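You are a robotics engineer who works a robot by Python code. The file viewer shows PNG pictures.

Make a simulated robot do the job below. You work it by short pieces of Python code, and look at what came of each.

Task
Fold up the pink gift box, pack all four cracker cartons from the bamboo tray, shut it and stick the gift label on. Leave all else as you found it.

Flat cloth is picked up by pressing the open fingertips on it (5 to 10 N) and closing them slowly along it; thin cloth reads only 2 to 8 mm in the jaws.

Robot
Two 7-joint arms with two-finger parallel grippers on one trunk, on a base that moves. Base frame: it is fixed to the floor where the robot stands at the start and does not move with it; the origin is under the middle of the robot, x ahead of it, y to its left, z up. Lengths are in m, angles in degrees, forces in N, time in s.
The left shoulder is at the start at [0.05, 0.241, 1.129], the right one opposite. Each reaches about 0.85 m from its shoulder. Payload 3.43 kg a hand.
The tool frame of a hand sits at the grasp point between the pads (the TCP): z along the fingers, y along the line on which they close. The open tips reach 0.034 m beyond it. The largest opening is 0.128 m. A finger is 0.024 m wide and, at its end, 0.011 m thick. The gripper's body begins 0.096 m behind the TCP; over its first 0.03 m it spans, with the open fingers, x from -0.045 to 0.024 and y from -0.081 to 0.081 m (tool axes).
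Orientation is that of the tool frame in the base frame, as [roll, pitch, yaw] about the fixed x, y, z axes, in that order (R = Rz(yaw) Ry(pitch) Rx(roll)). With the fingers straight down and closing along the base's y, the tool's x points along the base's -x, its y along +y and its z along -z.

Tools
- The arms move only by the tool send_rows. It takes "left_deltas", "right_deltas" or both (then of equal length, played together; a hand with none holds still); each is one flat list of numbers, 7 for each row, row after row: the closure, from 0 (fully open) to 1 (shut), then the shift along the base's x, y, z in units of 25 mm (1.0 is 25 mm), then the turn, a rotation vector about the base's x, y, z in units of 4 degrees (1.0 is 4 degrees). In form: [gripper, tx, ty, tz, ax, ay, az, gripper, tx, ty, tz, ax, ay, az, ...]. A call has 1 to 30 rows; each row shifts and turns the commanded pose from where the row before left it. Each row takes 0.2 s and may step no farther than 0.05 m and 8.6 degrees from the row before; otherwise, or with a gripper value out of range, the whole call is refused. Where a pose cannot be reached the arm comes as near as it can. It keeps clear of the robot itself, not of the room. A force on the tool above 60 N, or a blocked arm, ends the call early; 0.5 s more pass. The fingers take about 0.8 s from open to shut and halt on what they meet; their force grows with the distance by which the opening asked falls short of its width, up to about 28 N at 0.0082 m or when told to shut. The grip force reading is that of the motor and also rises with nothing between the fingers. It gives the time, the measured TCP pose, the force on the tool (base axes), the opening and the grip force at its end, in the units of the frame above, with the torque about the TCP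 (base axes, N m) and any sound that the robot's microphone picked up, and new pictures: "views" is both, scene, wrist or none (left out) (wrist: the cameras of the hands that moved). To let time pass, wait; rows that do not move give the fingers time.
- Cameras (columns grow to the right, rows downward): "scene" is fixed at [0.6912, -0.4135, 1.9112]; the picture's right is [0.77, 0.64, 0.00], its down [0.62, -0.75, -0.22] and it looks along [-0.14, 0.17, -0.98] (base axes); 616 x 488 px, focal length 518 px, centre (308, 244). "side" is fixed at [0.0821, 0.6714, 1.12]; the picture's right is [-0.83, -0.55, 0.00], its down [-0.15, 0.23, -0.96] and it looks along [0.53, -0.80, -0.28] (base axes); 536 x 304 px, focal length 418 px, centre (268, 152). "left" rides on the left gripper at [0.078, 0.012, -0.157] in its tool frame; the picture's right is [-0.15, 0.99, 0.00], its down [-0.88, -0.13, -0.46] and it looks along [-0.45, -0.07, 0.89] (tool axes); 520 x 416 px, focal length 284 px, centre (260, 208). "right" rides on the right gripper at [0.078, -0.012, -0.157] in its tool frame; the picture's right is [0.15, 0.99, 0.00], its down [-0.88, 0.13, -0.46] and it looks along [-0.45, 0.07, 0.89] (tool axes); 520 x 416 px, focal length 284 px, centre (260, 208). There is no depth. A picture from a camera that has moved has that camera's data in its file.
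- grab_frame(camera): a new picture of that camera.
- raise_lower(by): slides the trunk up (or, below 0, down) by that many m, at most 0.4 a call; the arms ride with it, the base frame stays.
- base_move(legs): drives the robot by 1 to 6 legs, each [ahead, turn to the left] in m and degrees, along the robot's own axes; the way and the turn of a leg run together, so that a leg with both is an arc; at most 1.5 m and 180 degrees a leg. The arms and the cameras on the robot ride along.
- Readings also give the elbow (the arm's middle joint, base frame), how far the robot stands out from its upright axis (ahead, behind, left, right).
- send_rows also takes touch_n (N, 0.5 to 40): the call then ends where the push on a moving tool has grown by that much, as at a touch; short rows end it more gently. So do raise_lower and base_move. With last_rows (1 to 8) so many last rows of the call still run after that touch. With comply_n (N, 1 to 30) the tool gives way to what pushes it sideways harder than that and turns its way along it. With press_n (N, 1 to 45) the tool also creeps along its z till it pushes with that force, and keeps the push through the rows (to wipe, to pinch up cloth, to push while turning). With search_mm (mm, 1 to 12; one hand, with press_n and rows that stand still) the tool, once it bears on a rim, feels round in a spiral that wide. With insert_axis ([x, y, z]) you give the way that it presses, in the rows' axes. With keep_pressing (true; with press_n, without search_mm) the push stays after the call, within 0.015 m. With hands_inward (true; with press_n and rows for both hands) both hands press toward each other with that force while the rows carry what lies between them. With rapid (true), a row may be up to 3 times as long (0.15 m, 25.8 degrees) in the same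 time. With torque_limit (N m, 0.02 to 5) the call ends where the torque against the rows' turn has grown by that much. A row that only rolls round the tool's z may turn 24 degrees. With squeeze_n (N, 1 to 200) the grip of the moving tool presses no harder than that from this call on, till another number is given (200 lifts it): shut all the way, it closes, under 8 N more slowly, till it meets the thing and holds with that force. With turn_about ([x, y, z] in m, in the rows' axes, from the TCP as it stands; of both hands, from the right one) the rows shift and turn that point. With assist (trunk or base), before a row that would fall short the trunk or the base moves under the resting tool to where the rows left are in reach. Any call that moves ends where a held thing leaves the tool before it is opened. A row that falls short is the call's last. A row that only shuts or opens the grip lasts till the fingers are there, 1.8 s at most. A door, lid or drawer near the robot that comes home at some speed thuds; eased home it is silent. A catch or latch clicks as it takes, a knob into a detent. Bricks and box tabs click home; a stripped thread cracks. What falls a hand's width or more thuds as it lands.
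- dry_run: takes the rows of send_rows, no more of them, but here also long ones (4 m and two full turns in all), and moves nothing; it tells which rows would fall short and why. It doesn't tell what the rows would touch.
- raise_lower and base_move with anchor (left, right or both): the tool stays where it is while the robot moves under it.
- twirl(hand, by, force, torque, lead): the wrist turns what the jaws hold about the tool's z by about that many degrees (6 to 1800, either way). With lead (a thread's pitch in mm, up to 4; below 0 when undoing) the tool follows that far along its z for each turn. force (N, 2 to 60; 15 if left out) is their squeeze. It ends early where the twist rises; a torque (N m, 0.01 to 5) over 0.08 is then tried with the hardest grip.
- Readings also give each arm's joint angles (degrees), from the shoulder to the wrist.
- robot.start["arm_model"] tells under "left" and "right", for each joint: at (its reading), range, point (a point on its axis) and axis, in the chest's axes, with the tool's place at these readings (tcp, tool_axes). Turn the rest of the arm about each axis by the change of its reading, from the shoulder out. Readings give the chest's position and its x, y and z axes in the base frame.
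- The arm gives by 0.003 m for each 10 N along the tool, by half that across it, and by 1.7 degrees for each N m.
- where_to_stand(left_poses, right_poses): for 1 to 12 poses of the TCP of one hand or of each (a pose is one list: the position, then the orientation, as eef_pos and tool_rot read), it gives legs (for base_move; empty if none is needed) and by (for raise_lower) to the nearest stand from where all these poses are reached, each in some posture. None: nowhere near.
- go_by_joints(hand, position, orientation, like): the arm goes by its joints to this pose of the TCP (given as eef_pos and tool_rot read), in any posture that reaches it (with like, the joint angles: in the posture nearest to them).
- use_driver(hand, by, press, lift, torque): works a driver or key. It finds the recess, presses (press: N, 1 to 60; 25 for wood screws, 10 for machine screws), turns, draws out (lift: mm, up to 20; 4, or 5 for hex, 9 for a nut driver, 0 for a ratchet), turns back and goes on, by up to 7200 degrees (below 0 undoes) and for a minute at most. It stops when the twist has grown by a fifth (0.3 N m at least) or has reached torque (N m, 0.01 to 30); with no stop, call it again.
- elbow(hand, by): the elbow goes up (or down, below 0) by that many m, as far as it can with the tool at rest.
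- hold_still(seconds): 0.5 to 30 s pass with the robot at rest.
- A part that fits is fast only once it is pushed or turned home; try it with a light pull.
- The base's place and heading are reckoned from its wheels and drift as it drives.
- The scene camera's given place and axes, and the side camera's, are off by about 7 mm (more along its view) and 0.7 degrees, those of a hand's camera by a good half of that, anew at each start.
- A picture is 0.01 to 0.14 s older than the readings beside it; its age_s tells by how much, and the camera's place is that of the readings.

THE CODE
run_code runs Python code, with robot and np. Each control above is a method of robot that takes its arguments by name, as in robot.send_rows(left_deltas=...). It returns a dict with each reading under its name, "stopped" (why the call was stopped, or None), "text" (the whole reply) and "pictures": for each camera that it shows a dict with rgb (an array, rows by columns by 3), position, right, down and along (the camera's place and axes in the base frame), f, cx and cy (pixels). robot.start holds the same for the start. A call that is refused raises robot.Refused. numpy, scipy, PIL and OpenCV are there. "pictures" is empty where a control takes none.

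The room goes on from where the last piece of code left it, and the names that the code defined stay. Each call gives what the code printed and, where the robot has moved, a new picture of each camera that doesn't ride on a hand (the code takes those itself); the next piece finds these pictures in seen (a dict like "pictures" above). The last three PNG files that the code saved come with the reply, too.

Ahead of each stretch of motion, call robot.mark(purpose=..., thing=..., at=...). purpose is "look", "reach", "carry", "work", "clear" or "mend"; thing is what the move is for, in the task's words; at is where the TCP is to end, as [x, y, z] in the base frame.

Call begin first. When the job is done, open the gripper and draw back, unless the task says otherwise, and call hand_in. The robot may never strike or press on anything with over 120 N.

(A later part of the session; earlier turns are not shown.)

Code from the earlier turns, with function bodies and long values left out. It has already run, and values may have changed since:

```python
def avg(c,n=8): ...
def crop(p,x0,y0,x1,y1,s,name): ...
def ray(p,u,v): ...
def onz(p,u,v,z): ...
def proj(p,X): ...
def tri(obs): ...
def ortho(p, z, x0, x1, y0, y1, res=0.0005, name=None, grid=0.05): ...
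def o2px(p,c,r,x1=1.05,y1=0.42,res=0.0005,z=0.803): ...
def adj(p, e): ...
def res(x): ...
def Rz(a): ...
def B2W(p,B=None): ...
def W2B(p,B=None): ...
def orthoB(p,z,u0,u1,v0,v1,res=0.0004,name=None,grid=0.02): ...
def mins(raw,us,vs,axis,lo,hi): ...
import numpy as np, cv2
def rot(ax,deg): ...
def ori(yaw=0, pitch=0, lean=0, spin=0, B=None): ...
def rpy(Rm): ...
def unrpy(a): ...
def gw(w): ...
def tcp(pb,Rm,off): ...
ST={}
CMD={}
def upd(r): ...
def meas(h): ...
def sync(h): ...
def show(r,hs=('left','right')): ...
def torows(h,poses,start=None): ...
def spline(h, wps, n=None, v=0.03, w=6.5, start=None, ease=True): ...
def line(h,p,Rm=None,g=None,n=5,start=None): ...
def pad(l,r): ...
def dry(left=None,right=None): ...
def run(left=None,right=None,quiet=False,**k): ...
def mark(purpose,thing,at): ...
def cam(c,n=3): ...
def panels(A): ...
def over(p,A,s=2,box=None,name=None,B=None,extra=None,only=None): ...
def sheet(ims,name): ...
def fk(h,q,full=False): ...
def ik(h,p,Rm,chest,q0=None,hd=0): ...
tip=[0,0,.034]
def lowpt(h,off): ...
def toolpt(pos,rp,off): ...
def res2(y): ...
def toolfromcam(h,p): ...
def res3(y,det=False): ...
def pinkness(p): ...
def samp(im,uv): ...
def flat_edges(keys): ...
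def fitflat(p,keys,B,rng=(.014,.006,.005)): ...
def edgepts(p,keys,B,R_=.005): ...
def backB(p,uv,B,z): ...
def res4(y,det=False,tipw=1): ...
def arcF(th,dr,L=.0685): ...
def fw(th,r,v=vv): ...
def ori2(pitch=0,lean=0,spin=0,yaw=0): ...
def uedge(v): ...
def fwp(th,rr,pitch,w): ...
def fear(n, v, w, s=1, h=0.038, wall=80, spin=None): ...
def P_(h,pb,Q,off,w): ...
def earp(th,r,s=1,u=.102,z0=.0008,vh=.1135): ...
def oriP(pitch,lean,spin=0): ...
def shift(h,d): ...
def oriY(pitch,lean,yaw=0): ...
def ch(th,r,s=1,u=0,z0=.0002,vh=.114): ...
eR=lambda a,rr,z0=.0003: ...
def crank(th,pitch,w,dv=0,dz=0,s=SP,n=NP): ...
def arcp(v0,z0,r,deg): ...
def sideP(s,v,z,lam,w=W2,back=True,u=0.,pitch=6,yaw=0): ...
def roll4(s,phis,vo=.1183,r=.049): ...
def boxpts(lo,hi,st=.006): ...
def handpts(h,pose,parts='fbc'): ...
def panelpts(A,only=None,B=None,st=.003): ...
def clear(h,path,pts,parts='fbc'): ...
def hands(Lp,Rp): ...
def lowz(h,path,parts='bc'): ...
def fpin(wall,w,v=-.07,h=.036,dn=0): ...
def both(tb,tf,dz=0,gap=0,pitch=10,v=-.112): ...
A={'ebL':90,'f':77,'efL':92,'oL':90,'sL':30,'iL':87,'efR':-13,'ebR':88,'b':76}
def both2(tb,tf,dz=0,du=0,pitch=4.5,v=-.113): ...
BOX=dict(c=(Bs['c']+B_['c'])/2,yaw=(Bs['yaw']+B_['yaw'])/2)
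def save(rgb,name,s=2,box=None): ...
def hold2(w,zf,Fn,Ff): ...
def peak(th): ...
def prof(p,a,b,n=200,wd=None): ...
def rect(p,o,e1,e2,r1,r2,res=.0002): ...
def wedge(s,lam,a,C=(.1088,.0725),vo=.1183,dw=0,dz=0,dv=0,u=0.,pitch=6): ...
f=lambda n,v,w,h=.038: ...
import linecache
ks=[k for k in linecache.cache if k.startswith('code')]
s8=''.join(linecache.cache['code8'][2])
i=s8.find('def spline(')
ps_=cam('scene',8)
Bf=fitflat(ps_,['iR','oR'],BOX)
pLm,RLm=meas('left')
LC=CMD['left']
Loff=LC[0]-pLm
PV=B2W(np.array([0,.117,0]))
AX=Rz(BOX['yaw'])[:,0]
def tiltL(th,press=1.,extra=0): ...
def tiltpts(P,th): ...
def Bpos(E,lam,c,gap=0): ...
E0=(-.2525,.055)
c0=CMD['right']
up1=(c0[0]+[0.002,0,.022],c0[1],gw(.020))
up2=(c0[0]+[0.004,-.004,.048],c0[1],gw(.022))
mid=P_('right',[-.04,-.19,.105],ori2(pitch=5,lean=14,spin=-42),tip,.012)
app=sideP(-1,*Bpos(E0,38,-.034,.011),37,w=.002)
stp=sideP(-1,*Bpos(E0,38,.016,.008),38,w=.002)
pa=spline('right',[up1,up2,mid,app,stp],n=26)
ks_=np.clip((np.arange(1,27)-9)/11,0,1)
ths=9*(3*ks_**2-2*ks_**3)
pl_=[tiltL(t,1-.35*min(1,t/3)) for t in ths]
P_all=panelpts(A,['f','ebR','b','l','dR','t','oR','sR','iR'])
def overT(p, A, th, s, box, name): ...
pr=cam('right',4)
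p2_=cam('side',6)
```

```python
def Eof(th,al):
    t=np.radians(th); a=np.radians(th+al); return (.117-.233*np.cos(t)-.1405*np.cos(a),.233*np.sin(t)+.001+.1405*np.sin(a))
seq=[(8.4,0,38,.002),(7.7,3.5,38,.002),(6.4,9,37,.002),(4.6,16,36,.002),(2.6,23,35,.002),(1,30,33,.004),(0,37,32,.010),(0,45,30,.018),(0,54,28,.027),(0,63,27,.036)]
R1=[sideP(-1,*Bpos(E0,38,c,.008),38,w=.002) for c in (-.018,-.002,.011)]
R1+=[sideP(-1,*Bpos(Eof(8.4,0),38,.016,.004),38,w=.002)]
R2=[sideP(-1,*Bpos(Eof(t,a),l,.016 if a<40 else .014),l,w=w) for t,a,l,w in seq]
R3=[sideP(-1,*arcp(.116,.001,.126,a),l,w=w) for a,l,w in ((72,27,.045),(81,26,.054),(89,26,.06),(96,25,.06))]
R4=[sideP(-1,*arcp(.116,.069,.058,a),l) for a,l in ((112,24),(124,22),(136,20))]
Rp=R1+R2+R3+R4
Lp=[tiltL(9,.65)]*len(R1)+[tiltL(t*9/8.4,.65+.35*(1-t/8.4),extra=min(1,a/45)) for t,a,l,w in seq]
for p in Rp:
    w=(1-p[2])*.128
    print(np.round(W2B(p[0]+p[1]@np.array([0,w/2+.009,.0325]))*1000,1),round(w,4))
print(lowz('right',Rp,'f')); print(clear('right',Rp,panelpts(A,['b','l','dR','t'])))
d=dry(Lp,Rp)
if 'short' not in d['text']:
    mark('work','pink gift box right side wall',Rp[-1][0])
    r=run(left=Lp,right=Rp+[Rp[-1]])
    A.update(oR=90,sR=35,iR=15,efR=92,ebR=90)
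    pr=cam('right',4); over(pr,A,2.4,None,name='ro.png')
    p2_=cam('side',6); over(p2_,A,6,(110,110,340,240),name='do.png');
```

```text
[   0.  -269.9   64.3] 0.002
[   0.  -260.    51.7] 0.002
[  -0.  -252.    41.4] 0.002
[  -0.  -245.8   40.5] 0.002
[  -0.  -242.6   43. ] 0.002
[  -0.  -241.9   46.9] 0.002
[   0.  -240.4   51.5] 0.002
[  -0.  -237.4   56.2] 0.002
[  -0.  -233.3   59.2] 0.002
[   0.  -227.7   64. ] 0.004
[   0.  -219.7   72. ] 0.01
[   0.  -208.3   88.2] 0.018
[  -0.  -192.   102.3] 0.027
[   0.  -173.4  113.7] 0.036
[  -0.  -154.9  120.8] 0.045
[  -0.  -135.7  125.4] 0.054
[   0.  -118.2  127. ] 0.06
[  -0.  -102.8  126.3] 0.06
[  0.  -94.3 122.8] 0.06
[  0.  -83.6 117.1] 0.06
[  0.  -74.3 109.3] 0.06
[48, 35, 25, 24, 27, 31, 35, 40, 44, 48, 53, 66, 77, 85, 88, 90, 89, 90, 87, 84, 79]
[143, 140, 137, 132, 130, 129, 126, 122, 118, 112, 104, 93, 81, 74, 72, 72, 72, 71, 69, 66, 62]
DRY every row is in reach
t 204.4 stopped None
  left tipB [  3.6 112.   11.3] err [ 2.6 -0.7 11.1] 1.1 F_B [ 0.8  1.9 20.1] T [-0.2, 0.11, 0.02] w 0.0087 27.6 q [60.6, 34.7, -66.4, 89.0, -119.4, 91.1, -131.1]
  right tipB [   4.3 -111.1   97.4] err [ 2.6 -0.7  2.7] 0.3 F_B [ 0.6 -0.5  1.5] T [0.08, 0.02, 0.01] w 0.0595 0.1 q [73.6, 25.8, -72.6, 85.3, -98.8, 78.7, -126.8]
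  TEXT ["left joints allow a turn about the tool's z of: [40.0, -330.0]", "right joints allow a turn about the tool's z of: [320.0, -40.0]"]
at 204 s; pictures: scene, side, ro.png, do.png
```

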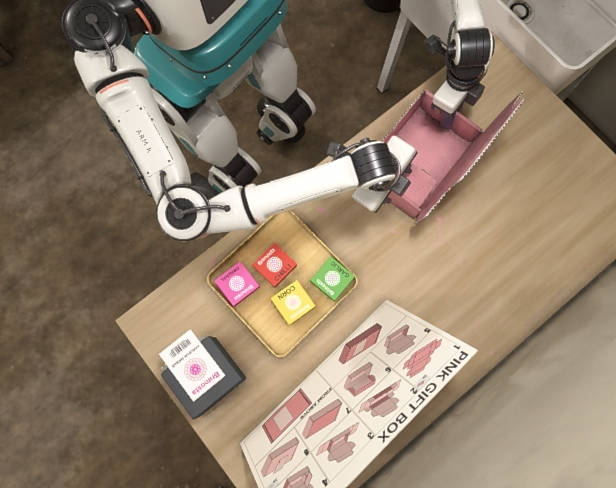

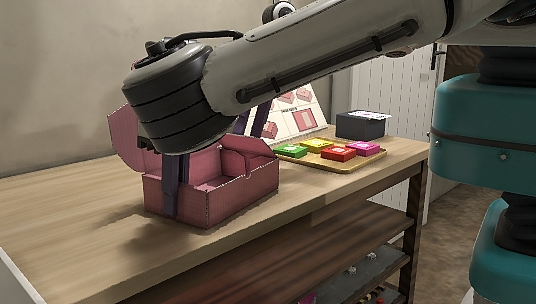

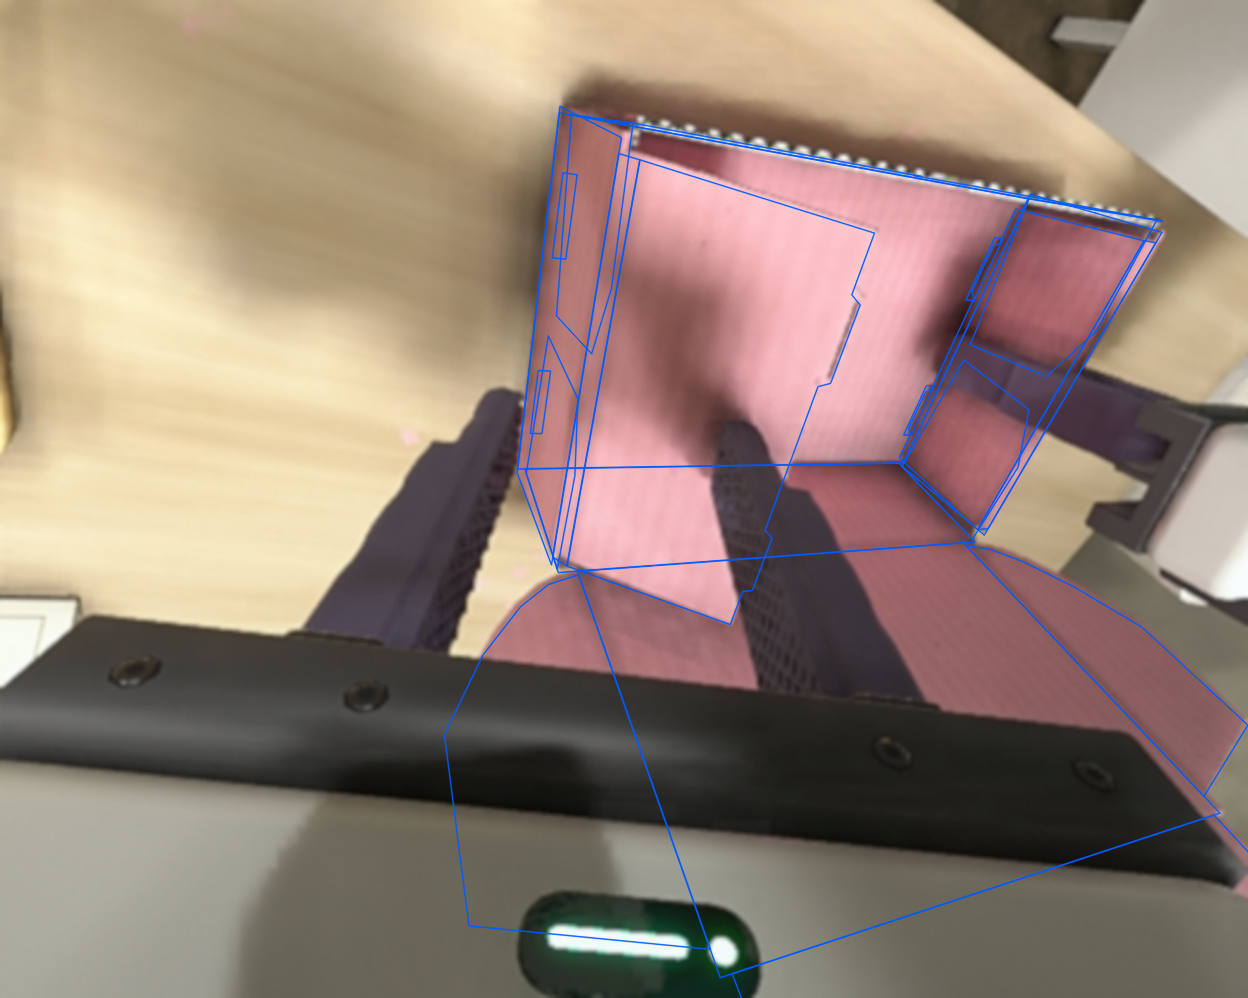

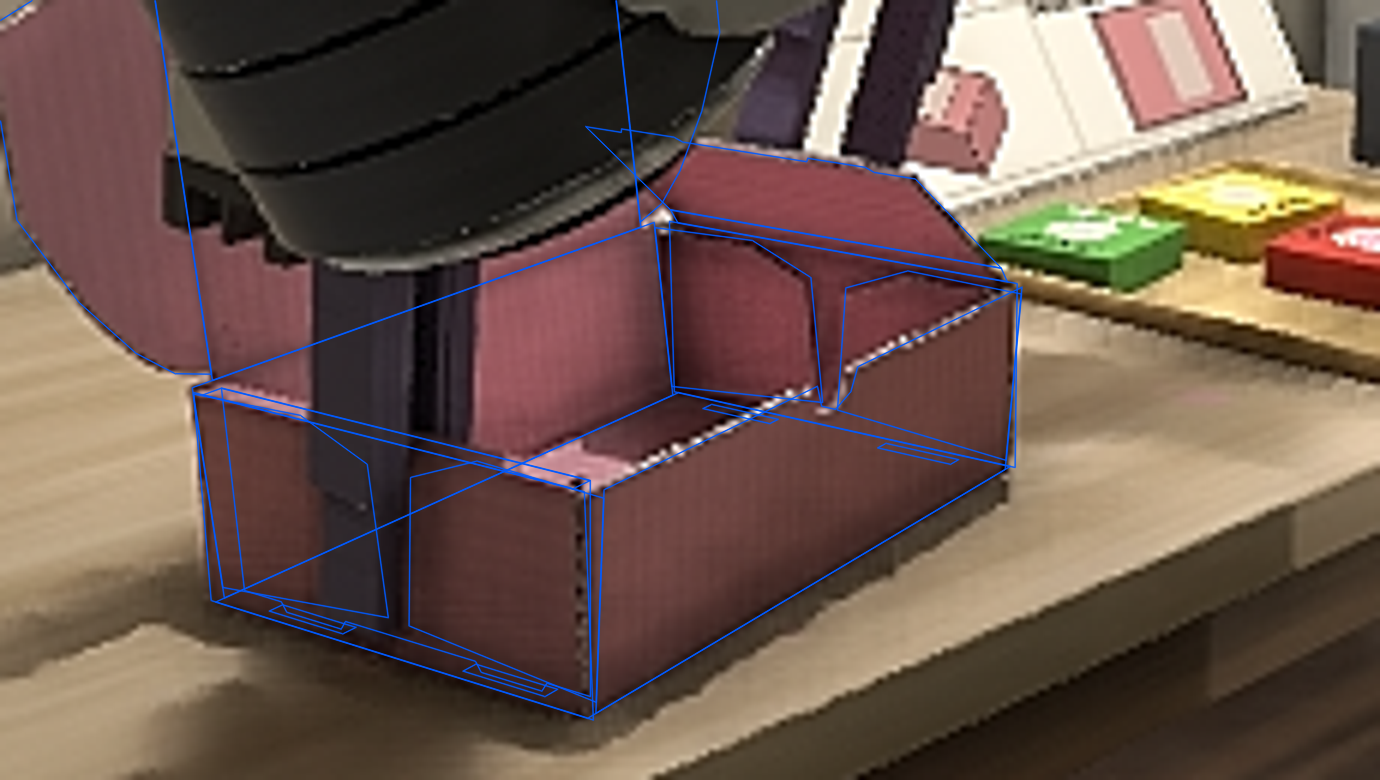

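```python
def off(path,d): return [(p+Rz(BOX['yaw'])@np.array(d)/1000,R,g) for p,R,g in path]
R5=[sideP(-1,v,z,lam,back=False) for v,z,lam in[(.075,.098,19),(.068,.089,17),(.0635,.080,16),(.0615,.071,15)]]
R6=roll4(-1,[(10,14),(20,13),(30,11.5),(40,10),(48,8.5),(55,7)])
Rp=off(R5+R6,[-2,.3,-2.3])
for p in Rp:
    w=(1-p[2])*.128
    print(np.round(W2B(p[0]+p[1]@np.array([0,w/2,.034]))*1000,1),np.round(W2B(p[0]+p[1]@np.array([0,-w/2,.034]))*1000,1),round(w,4))
print(hands([CMD['left']],Rp))
d=dry(None,Rp)
if 'short' not in d['text']:
    mark('work','pink gift box right side wall',Rp[-1][0])
    r=run(right=Rp+[Rp[-1]])
    print(ST['left_contact_force'],ST['left_wrist_torque'])
    A.update(oR=90,sR=90,iR=55,efR=90,ebR=90)
    pr=cam('right',4); over(pr,A,2.4,None,name='ro.png'); over(pr,A,12,(215,40,315,130),name='rz.png')
    p2_=cam('side',6); over(p2_,A,8,(180,120,300,230),name='do.png');
```

```text
[ -2.  -74.7  95.7] [   0.  -131.4   76.3] 0.06
[ -2.  -67.7  86.7] [  -0.2 -125.1   69.3] 0.06
[ -2.  -63.2  77.7] [  -0.3 -120.9   61.3] 0.06
[ -2.  -61.2  68.7] [  -0.4 -119.2   53.3] 0.06
[ -2.  -60.2  59.4] [  -0.5 -118.    45. ] 0.0595
[ -2.  -62.2  51.1] [  -0.7 -118.    38.3] 0.0572
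[ -2.  -65.7  43.2] [  -0.9 -118.    32.6] 0.0534
[ -2.  -70.4  36.1] [  -1.1 -118.    27.8] 0.0483
[ -2.  -75.   31.1] [  -1.3 -118.    24.7] 0.0435
[ -2.  -79.6  27.2] [  -1.5 -118.    22.6] 0.0387
[96, 88, 79, 73, 68, 67, 65, 64, 63, 62]
DRY every row is in reach
t 207.0 stopped None
  right tipB [ -0.1 -97.5  28.5] err [1.7 1.2 3.6] 0.3 F_B [0.3 1.6 1.8] T [0.08, 0.01, -0.03] w 0.0394 1.1 q [73.2, 15.4, -81.9, 77.7, -107.9, 80.7, -120.8]
  TEXT ["right joints allow a turn about the tool's z of: [320.0, -50.0]"]
[1.1, 1.0, 19.4] [-0.17, 0.05, 0.02]
at 207 s; pictures: scene, side, ro.png, rz.png, do.png
```

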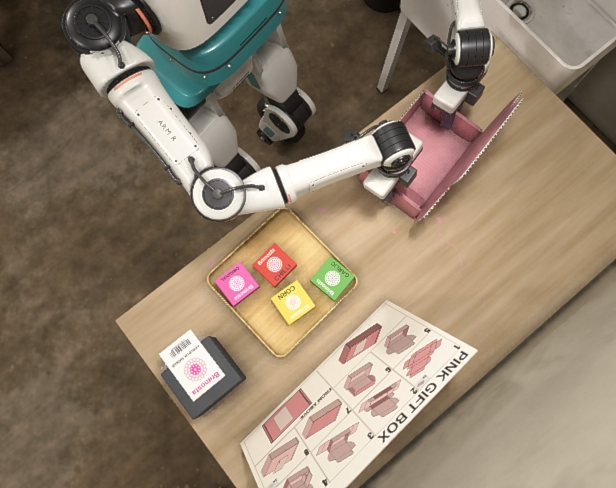

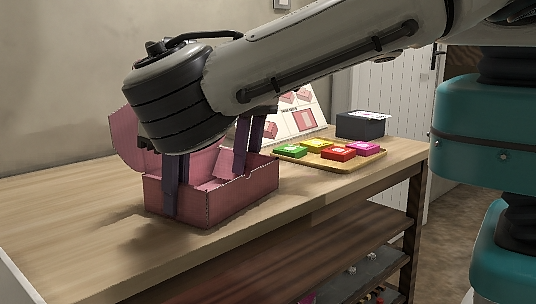

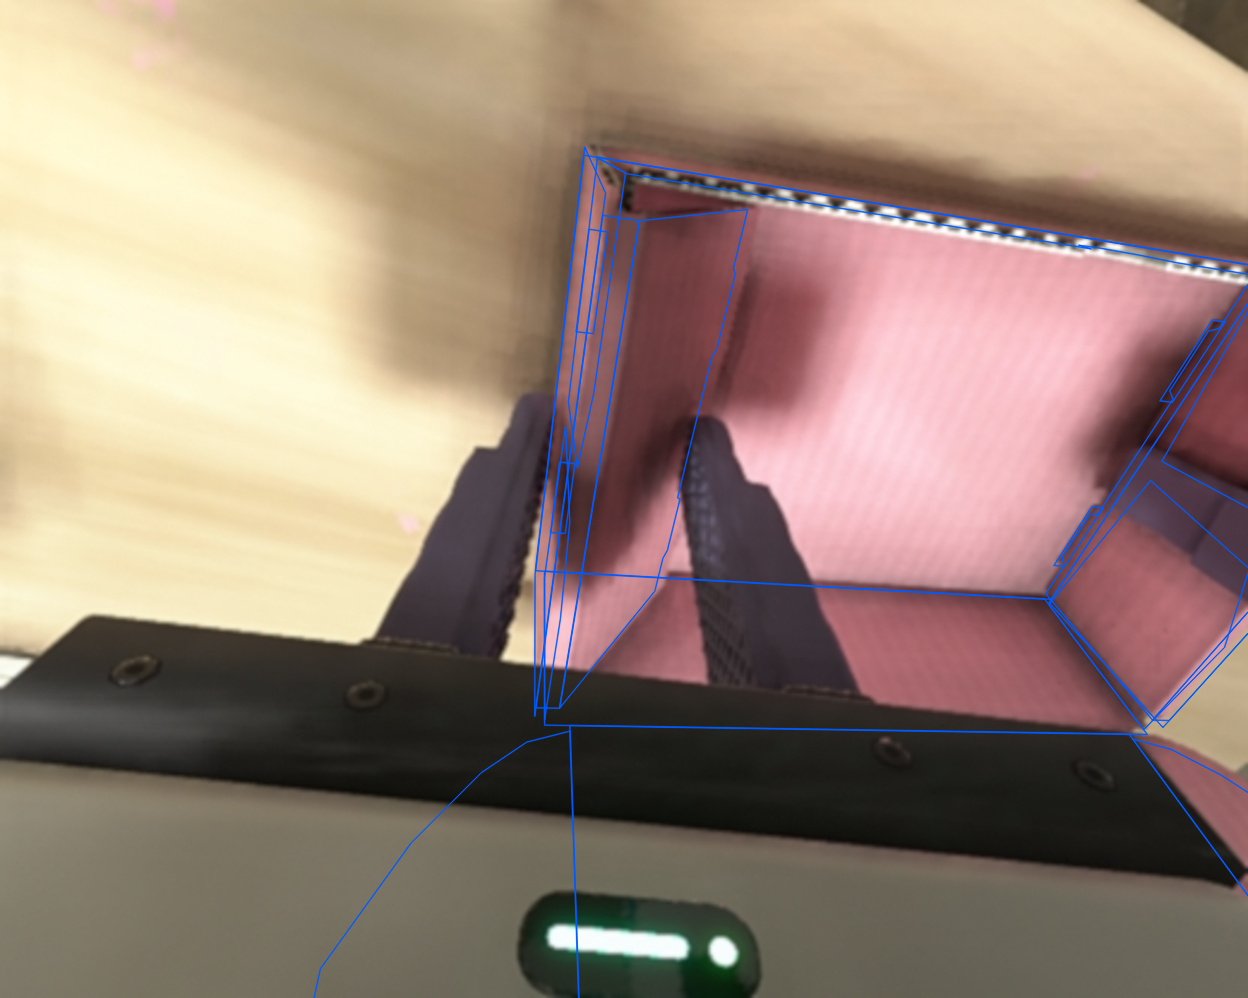

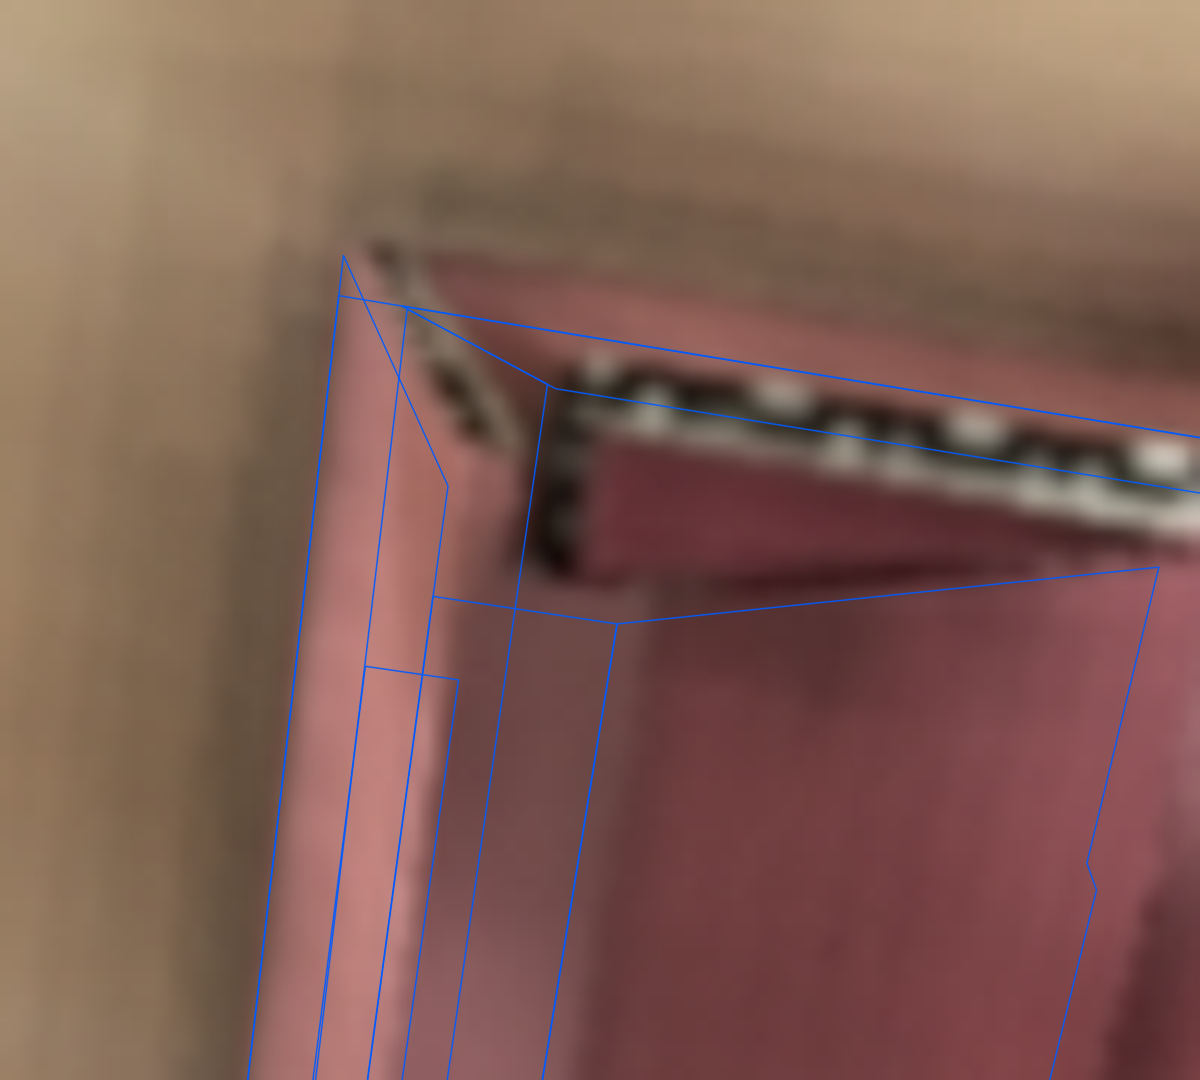

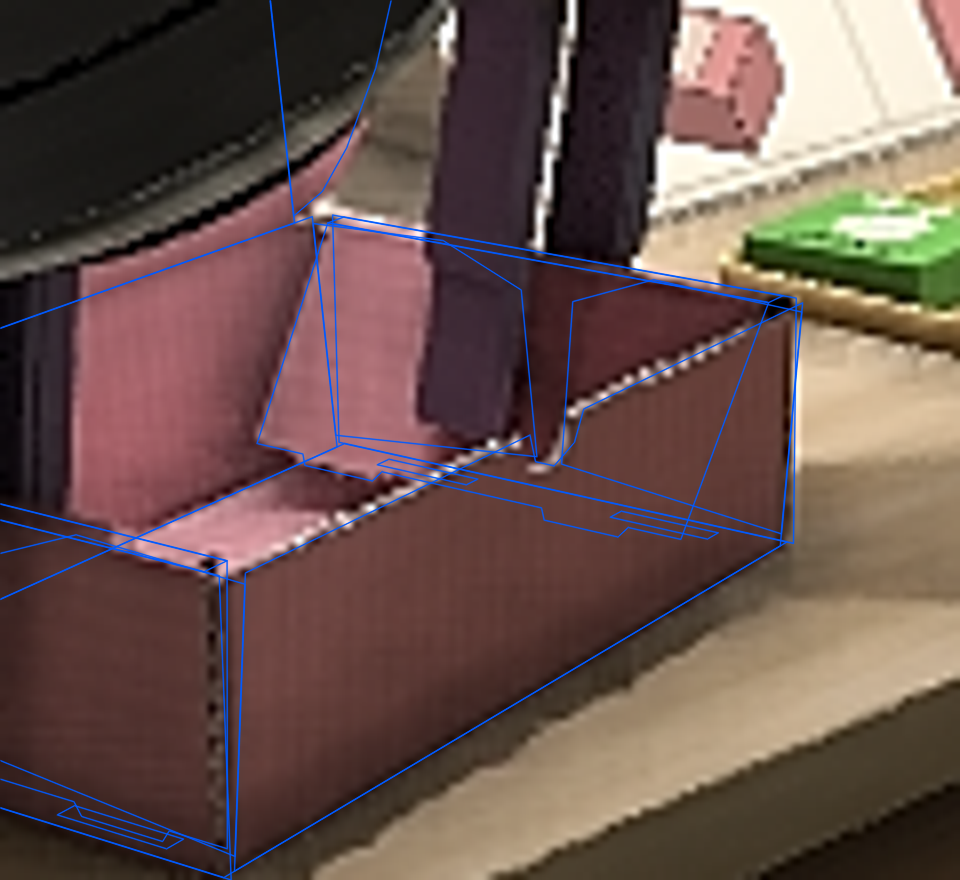

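```python
R7=off(roll4(-1,[(63,5.5),(71,4),(79,2.5),(86,1),(90,0)],vo=.1178),[-2,0,-2.3])
R7=[(p,R,g) for (p,R,_),g in zip(R7,[x[2] for x in R7[1:]]+[gw(.006)])]
def pinR(z,u,l,w): Q=oriY(6,-l); return (tcp([u,-.1126,z+.050*np.cos(np.radians(6))],Q,[0,0,.034-.050]),Q,gw(w))
R8=[pinR(.0170,-.007,.7,.005),pinR(.0150,-.0073,1.3,.004),pinR(.012,-.0078,1.3,.003)]
Rp=R7+R8+[R8[-1]]
for p in Rp:
    w=(1-p[2])*.128
    print(np.round(W2B(p[0]+p[1]@np.array([0,w/2,.034]))*1000,1),np.round(W2B(p[0]+p[1]@np.array([0,-w/2,.034]))*1000,1),round(w,4))
mark('work','pink gift box right side wall',Rp[-1][0])
r=run(right=Rp)
heard=lambda r:[l for l in r['text'].split('\n') if l.startswith('heard')]
print(heard(r))
if 'click, click' not in r['text']:
    R9=[pinR(z,u,l,0) for z,u,l in ((.009,-.0083,.9),(.006,-.009,.6),(.003,-.0096,.5),(0,-.0102,.5),(-.003,-.0108,.5),(-.006,-.0113,.5),(-.008,-.0116,.5),(-.008,-.0116,.5))]
    r=run(right=R9); print(heard(r))
print(ST['left_contact_force'],ST['left_wrist_torque'])
A.update(iR=90)
pr=cam('right',4); over(pr,A,2.4,None,name='ro.png'); over(pr,A,12,(215,50,315,140),name='rz.png')
p2_=cam('side',6); over(p2_,A,8,(180,120,300,230),name='do.png');
```

```text
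[ -2.  -88.8  23.3] [  -1.7 -114.7   20.8] 0.026
[ -2.  -95.2  20.5] [  -1.8 -114.5   19.2] 0.0193
[  -2.  -101.4   18.7] [  -1.9 -114.8   18.1] 0.0134
[  -2.  -106.1   17.9] [  -2.  -116.1   17.7] 0.01
[  -2.  -109.8   17.7] [  -2.  -115.8   17.7] 0.006
[  -1.8 -110.7   17. ] [  -1.8 -115.7   17. ] 0.005
[  -2.1 -111.7   15. ] [  -2.1 -115.7   15.1] 0.004
[  -2.6 -112.2   12. ] [  -2.6 -115.2   12. ] 0.003
[  -2.6 -112.2   12. ] [  -2.6 -115.2   12. ] 0.003
t 208.9 stopped None
  right tipB [  -1.6 -107.3   23.9] err [ 1.   5.  11.9] 2.5 F_B [-2.1  6.4 18.2] T [0.86, 0.31, -0.33] w 0.0188 22.7 q [74.7, 12.4, -84.5, 74.9, -109.3, 84.4, -118.8]
  TEXT ["right joints allow a turn about the tool's z of: [310.0, -50.0]"]
[]
t 211.2 stopped None
  right tipB [  -3.8 -113.1    3.1] err [ 2.4 -0.2 11.1] 0.6 F_B [ 1.3  0.6 16.9] T [0.02, 0.08, -0.21] w 0.0086 28.0 q [73.1, 12.3, -86.2, 74.8, -111.4, 83.0, -118.1]
  TEXT ["right joints allow a turn about the tool's z of: [310.0, -50.0]"]
[]
[3.2, 0.6, 17.7] [-0.2, 0.15, 0.01]
at 211 s; pictures: scene, side, ro.png, rz.png, do.png
```

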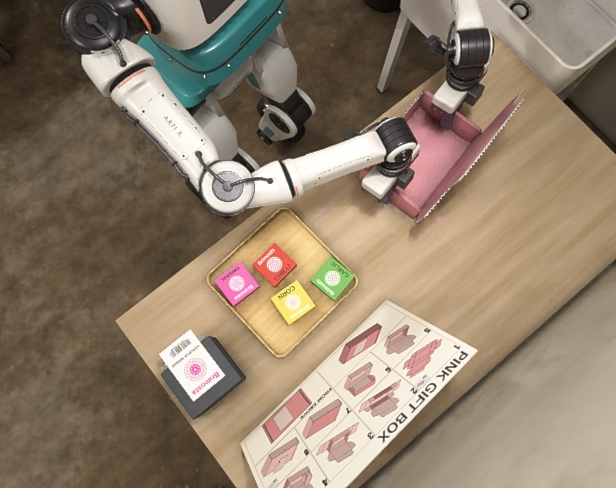

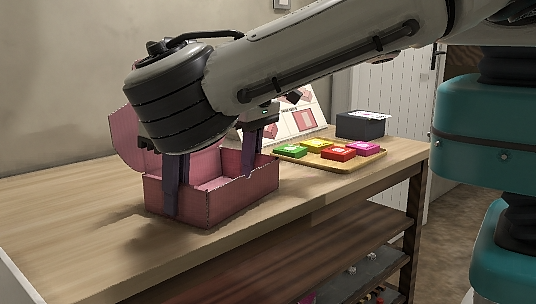

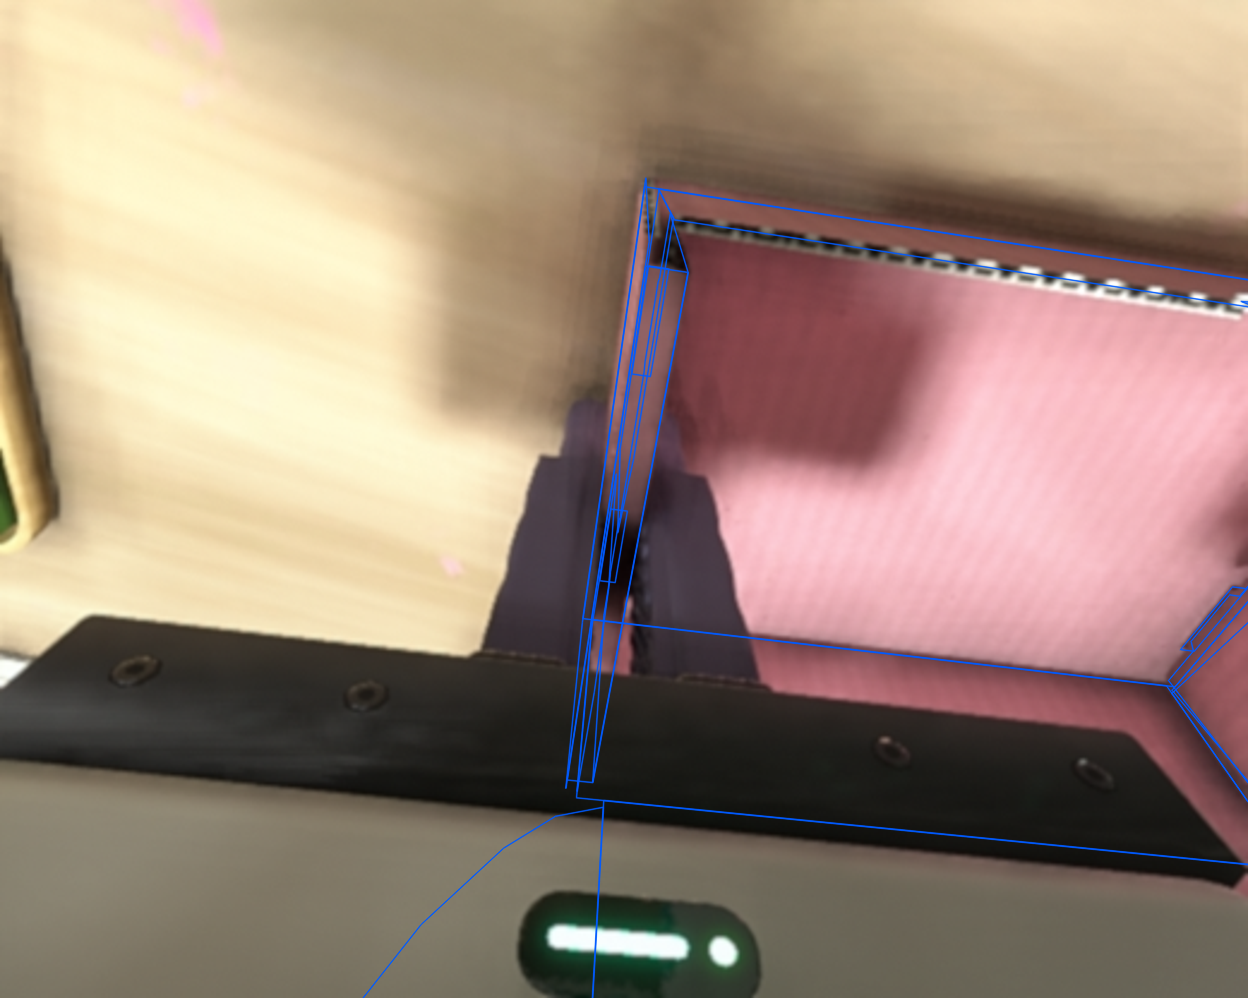

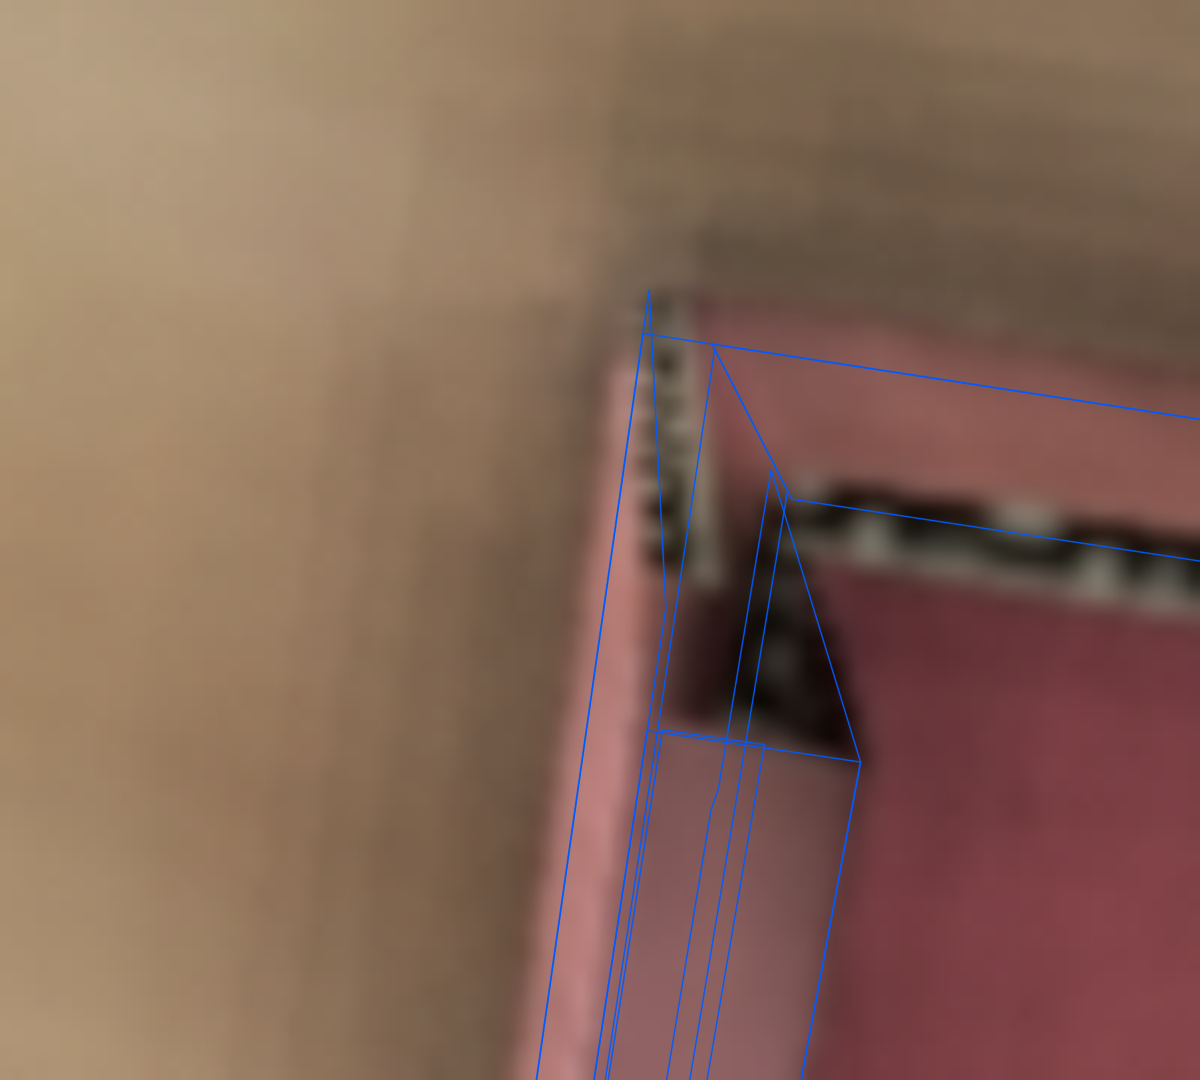

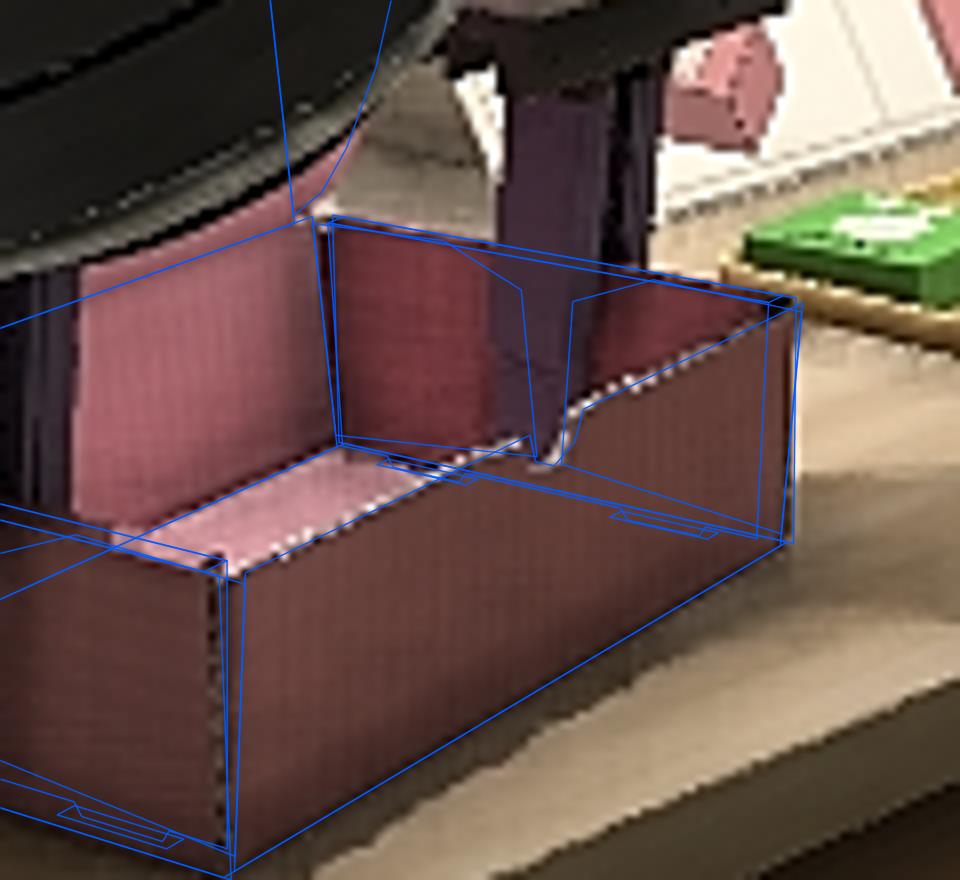

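```python
Rp=[pinR(z,u,l,w) for z,u,l,w in ((-.002,-.010,.5,0),(.0015,-.009,.5,.0112),(.003,-.0085,.5,.0112),(.008,-.008,.5,.0112),(.016,-.0075,.5,.0112),(.022,-.007,.5,.0112),(.024,-.007,.5,0),(.024,-.007,.5,0),(.023,-.007,.5,0))]
Rp+=[pinR(z,-.007-.17*(.023-z)*(1 if z>.002 else .021/(.023-z)),.5,0) for z in (.019,.015,.011,.007,.003,0,-.003,-.0055,-.007,-.007)]
mark('work','pink gift box right side wall',Rp[-1][0])
r=run(right=Rp); print(heard(r))
print(ST['left_contact_force'],ST['left_wrist_torque'])
pr=cam('right',4); over(pr,A,12,(215,50,315,140),name='rz.png')
p2_=cam('side',6); over(p2_,A,8,(180,120,300,230),name='do.png');
```

```text
t 215.1 stopped None
  right tipB [   0.8 -112.2   15.5] err [ 5.4  0.8 22.4] 1.3 F_B [-0.3 -4.1 36.1] T [-0.16, -0.02, -0.08] w 0.0089 28.0 q [74.4, 12.4, -86.1, 75.5, -111.2, 83.6, -117.8]
  TEXT ["right joints allow a turn about the tool's z of: [310.0, -50.0]", 'heard: click, click']
['heard: click, click']
[4.6, 0.6, 15.6] [-0.17, 0.22, 0.07]
at 215 s; pictures: scene, side, rz.png, do.png
```

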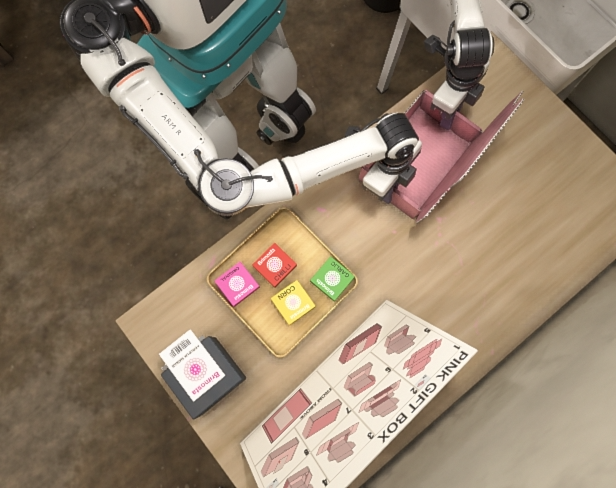

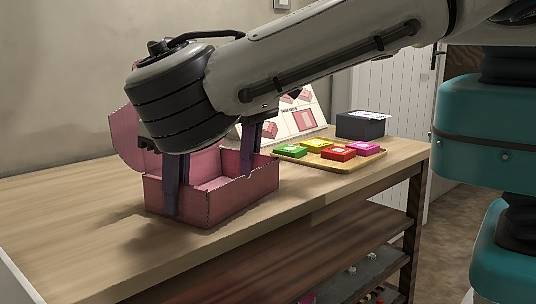

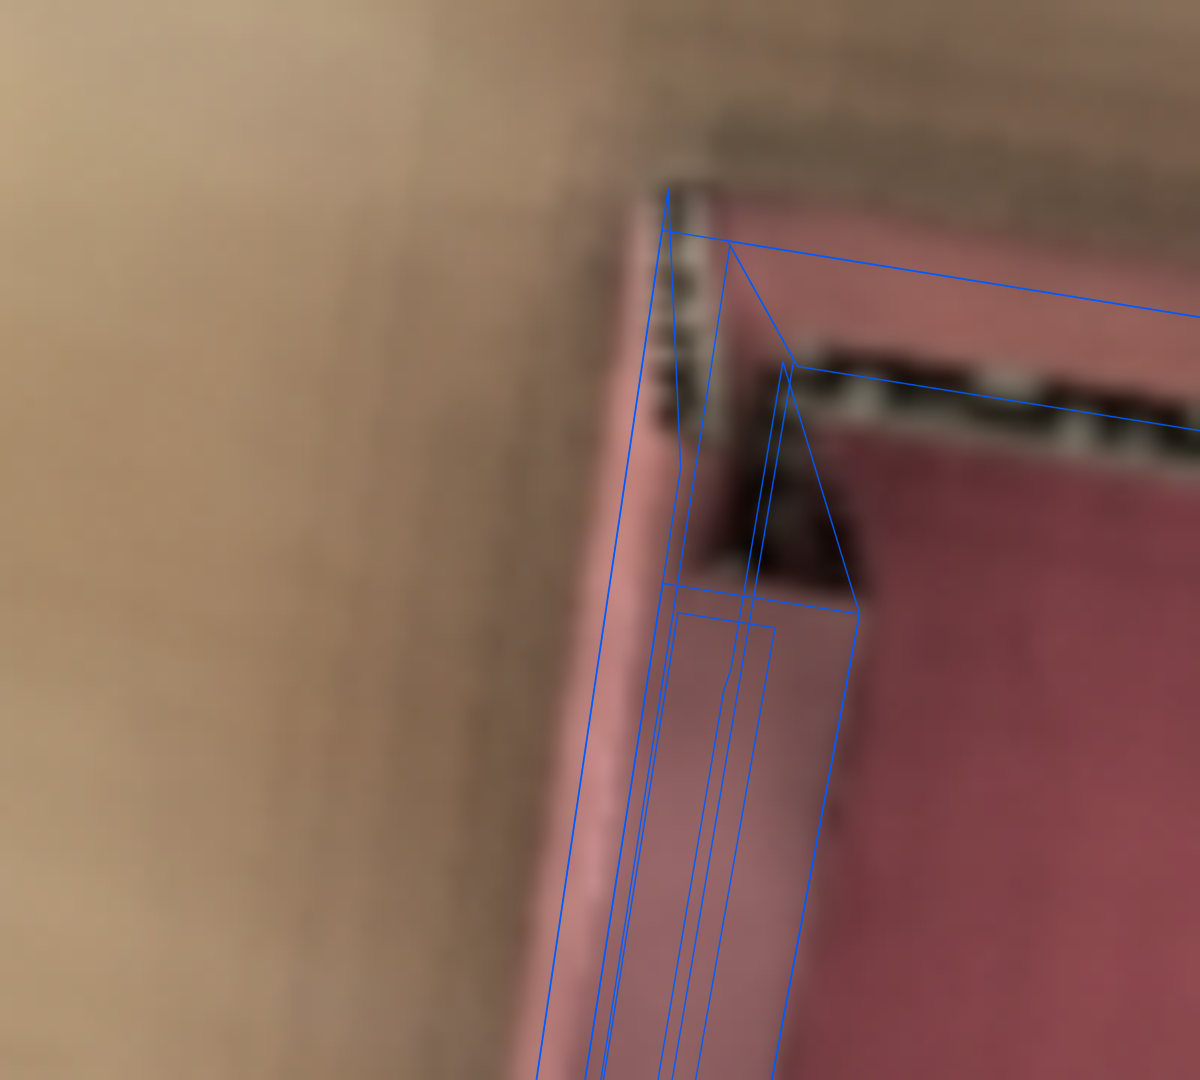

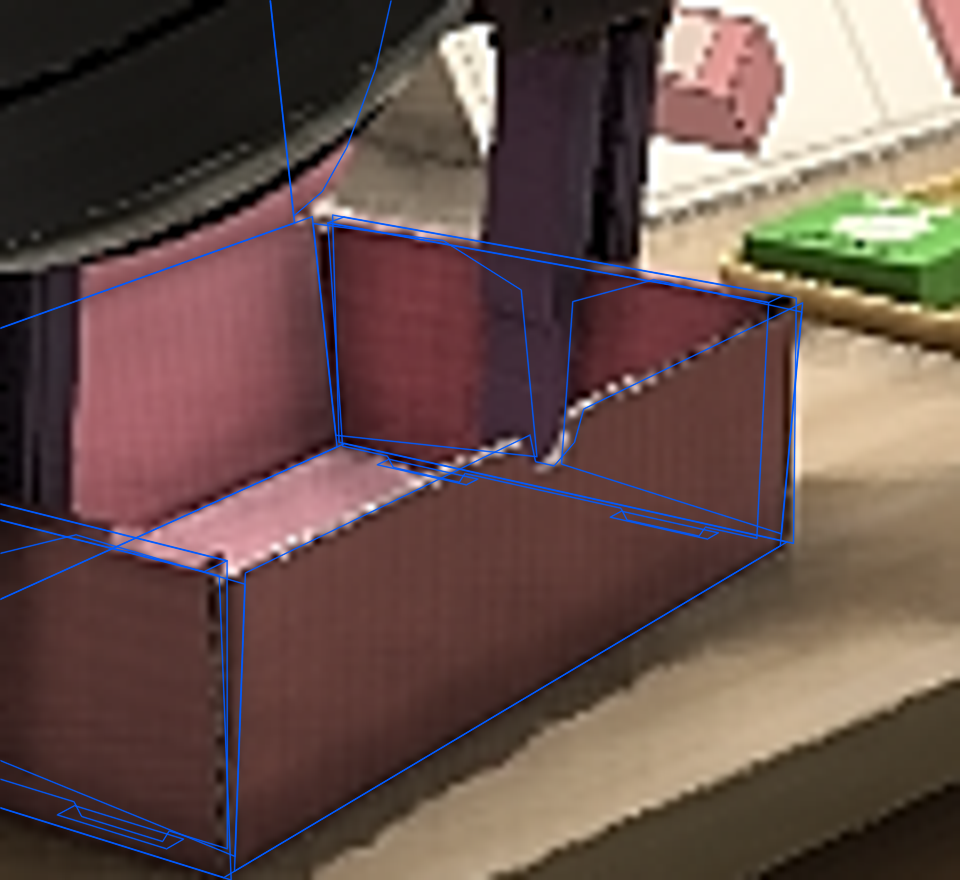

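```python
ps_=cam('scene',16); pd_=cam('side',16)
save(ps_['rgb'],'s.png',8,(200,200,365,365)); save(pd_['rgb'],'d.png',12,(268,130,392,175))
Pn=panels({})
for k in('l','t','dL'): print(k,np.round(Pn[k][:,:2]*1000,1).tolist())
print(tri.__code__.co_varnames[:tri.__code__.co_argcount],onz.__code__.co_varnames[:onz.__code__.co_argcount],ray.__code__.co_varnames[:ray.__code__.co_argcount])
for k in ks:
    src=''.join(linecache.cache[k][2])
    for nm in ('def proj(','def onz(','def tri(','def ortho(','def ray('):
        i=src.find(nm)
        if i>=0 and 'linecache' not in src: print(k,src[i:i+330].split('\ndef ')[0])
```

```text
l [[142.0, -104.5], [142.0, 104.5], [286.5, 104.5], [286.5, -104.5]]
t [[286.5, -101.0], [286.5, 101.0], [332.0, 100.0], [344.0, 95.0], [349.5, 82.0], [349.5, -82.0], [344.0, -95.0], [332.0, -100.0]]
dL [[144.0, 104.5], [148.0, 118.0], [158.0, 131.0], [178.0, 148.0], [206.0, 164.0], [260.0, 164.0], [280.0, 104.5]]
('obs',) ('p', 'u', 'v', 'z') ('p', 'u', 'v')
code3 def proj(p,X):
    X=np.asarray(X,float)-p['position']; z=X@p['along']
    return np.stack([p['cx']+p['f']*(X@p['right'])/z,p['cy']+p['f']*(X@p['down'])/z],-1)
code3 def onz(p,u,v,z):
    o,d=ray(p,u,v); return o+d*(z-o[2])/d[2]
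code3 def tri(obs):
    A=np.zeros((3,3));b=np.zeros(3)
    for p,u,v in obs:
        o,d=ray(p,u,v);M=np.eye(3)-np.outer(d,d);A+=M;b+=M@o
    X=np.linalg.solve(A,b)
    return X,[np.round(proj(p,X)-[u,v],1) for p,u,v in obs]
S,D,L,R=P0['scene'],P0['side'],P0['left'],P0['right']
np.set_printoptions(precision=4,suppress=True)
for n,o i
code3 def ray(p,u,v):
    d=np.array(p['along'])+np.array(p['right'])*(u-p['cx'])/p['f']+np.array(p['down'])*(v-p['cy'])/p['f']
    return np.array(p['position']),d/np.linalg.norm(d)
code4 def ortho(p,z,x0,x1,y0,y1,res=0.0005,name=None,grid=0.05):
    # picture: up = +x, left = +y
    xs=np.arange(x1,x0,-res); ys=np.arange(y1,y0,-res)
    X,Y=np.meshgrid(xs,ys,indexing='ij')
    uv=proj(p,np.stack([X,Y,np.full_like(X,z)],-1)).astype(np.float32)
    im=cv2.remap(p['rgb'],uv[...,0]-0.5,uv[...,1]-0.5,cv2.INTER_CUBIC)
at 215 s; pictures: s.png, d.png
```

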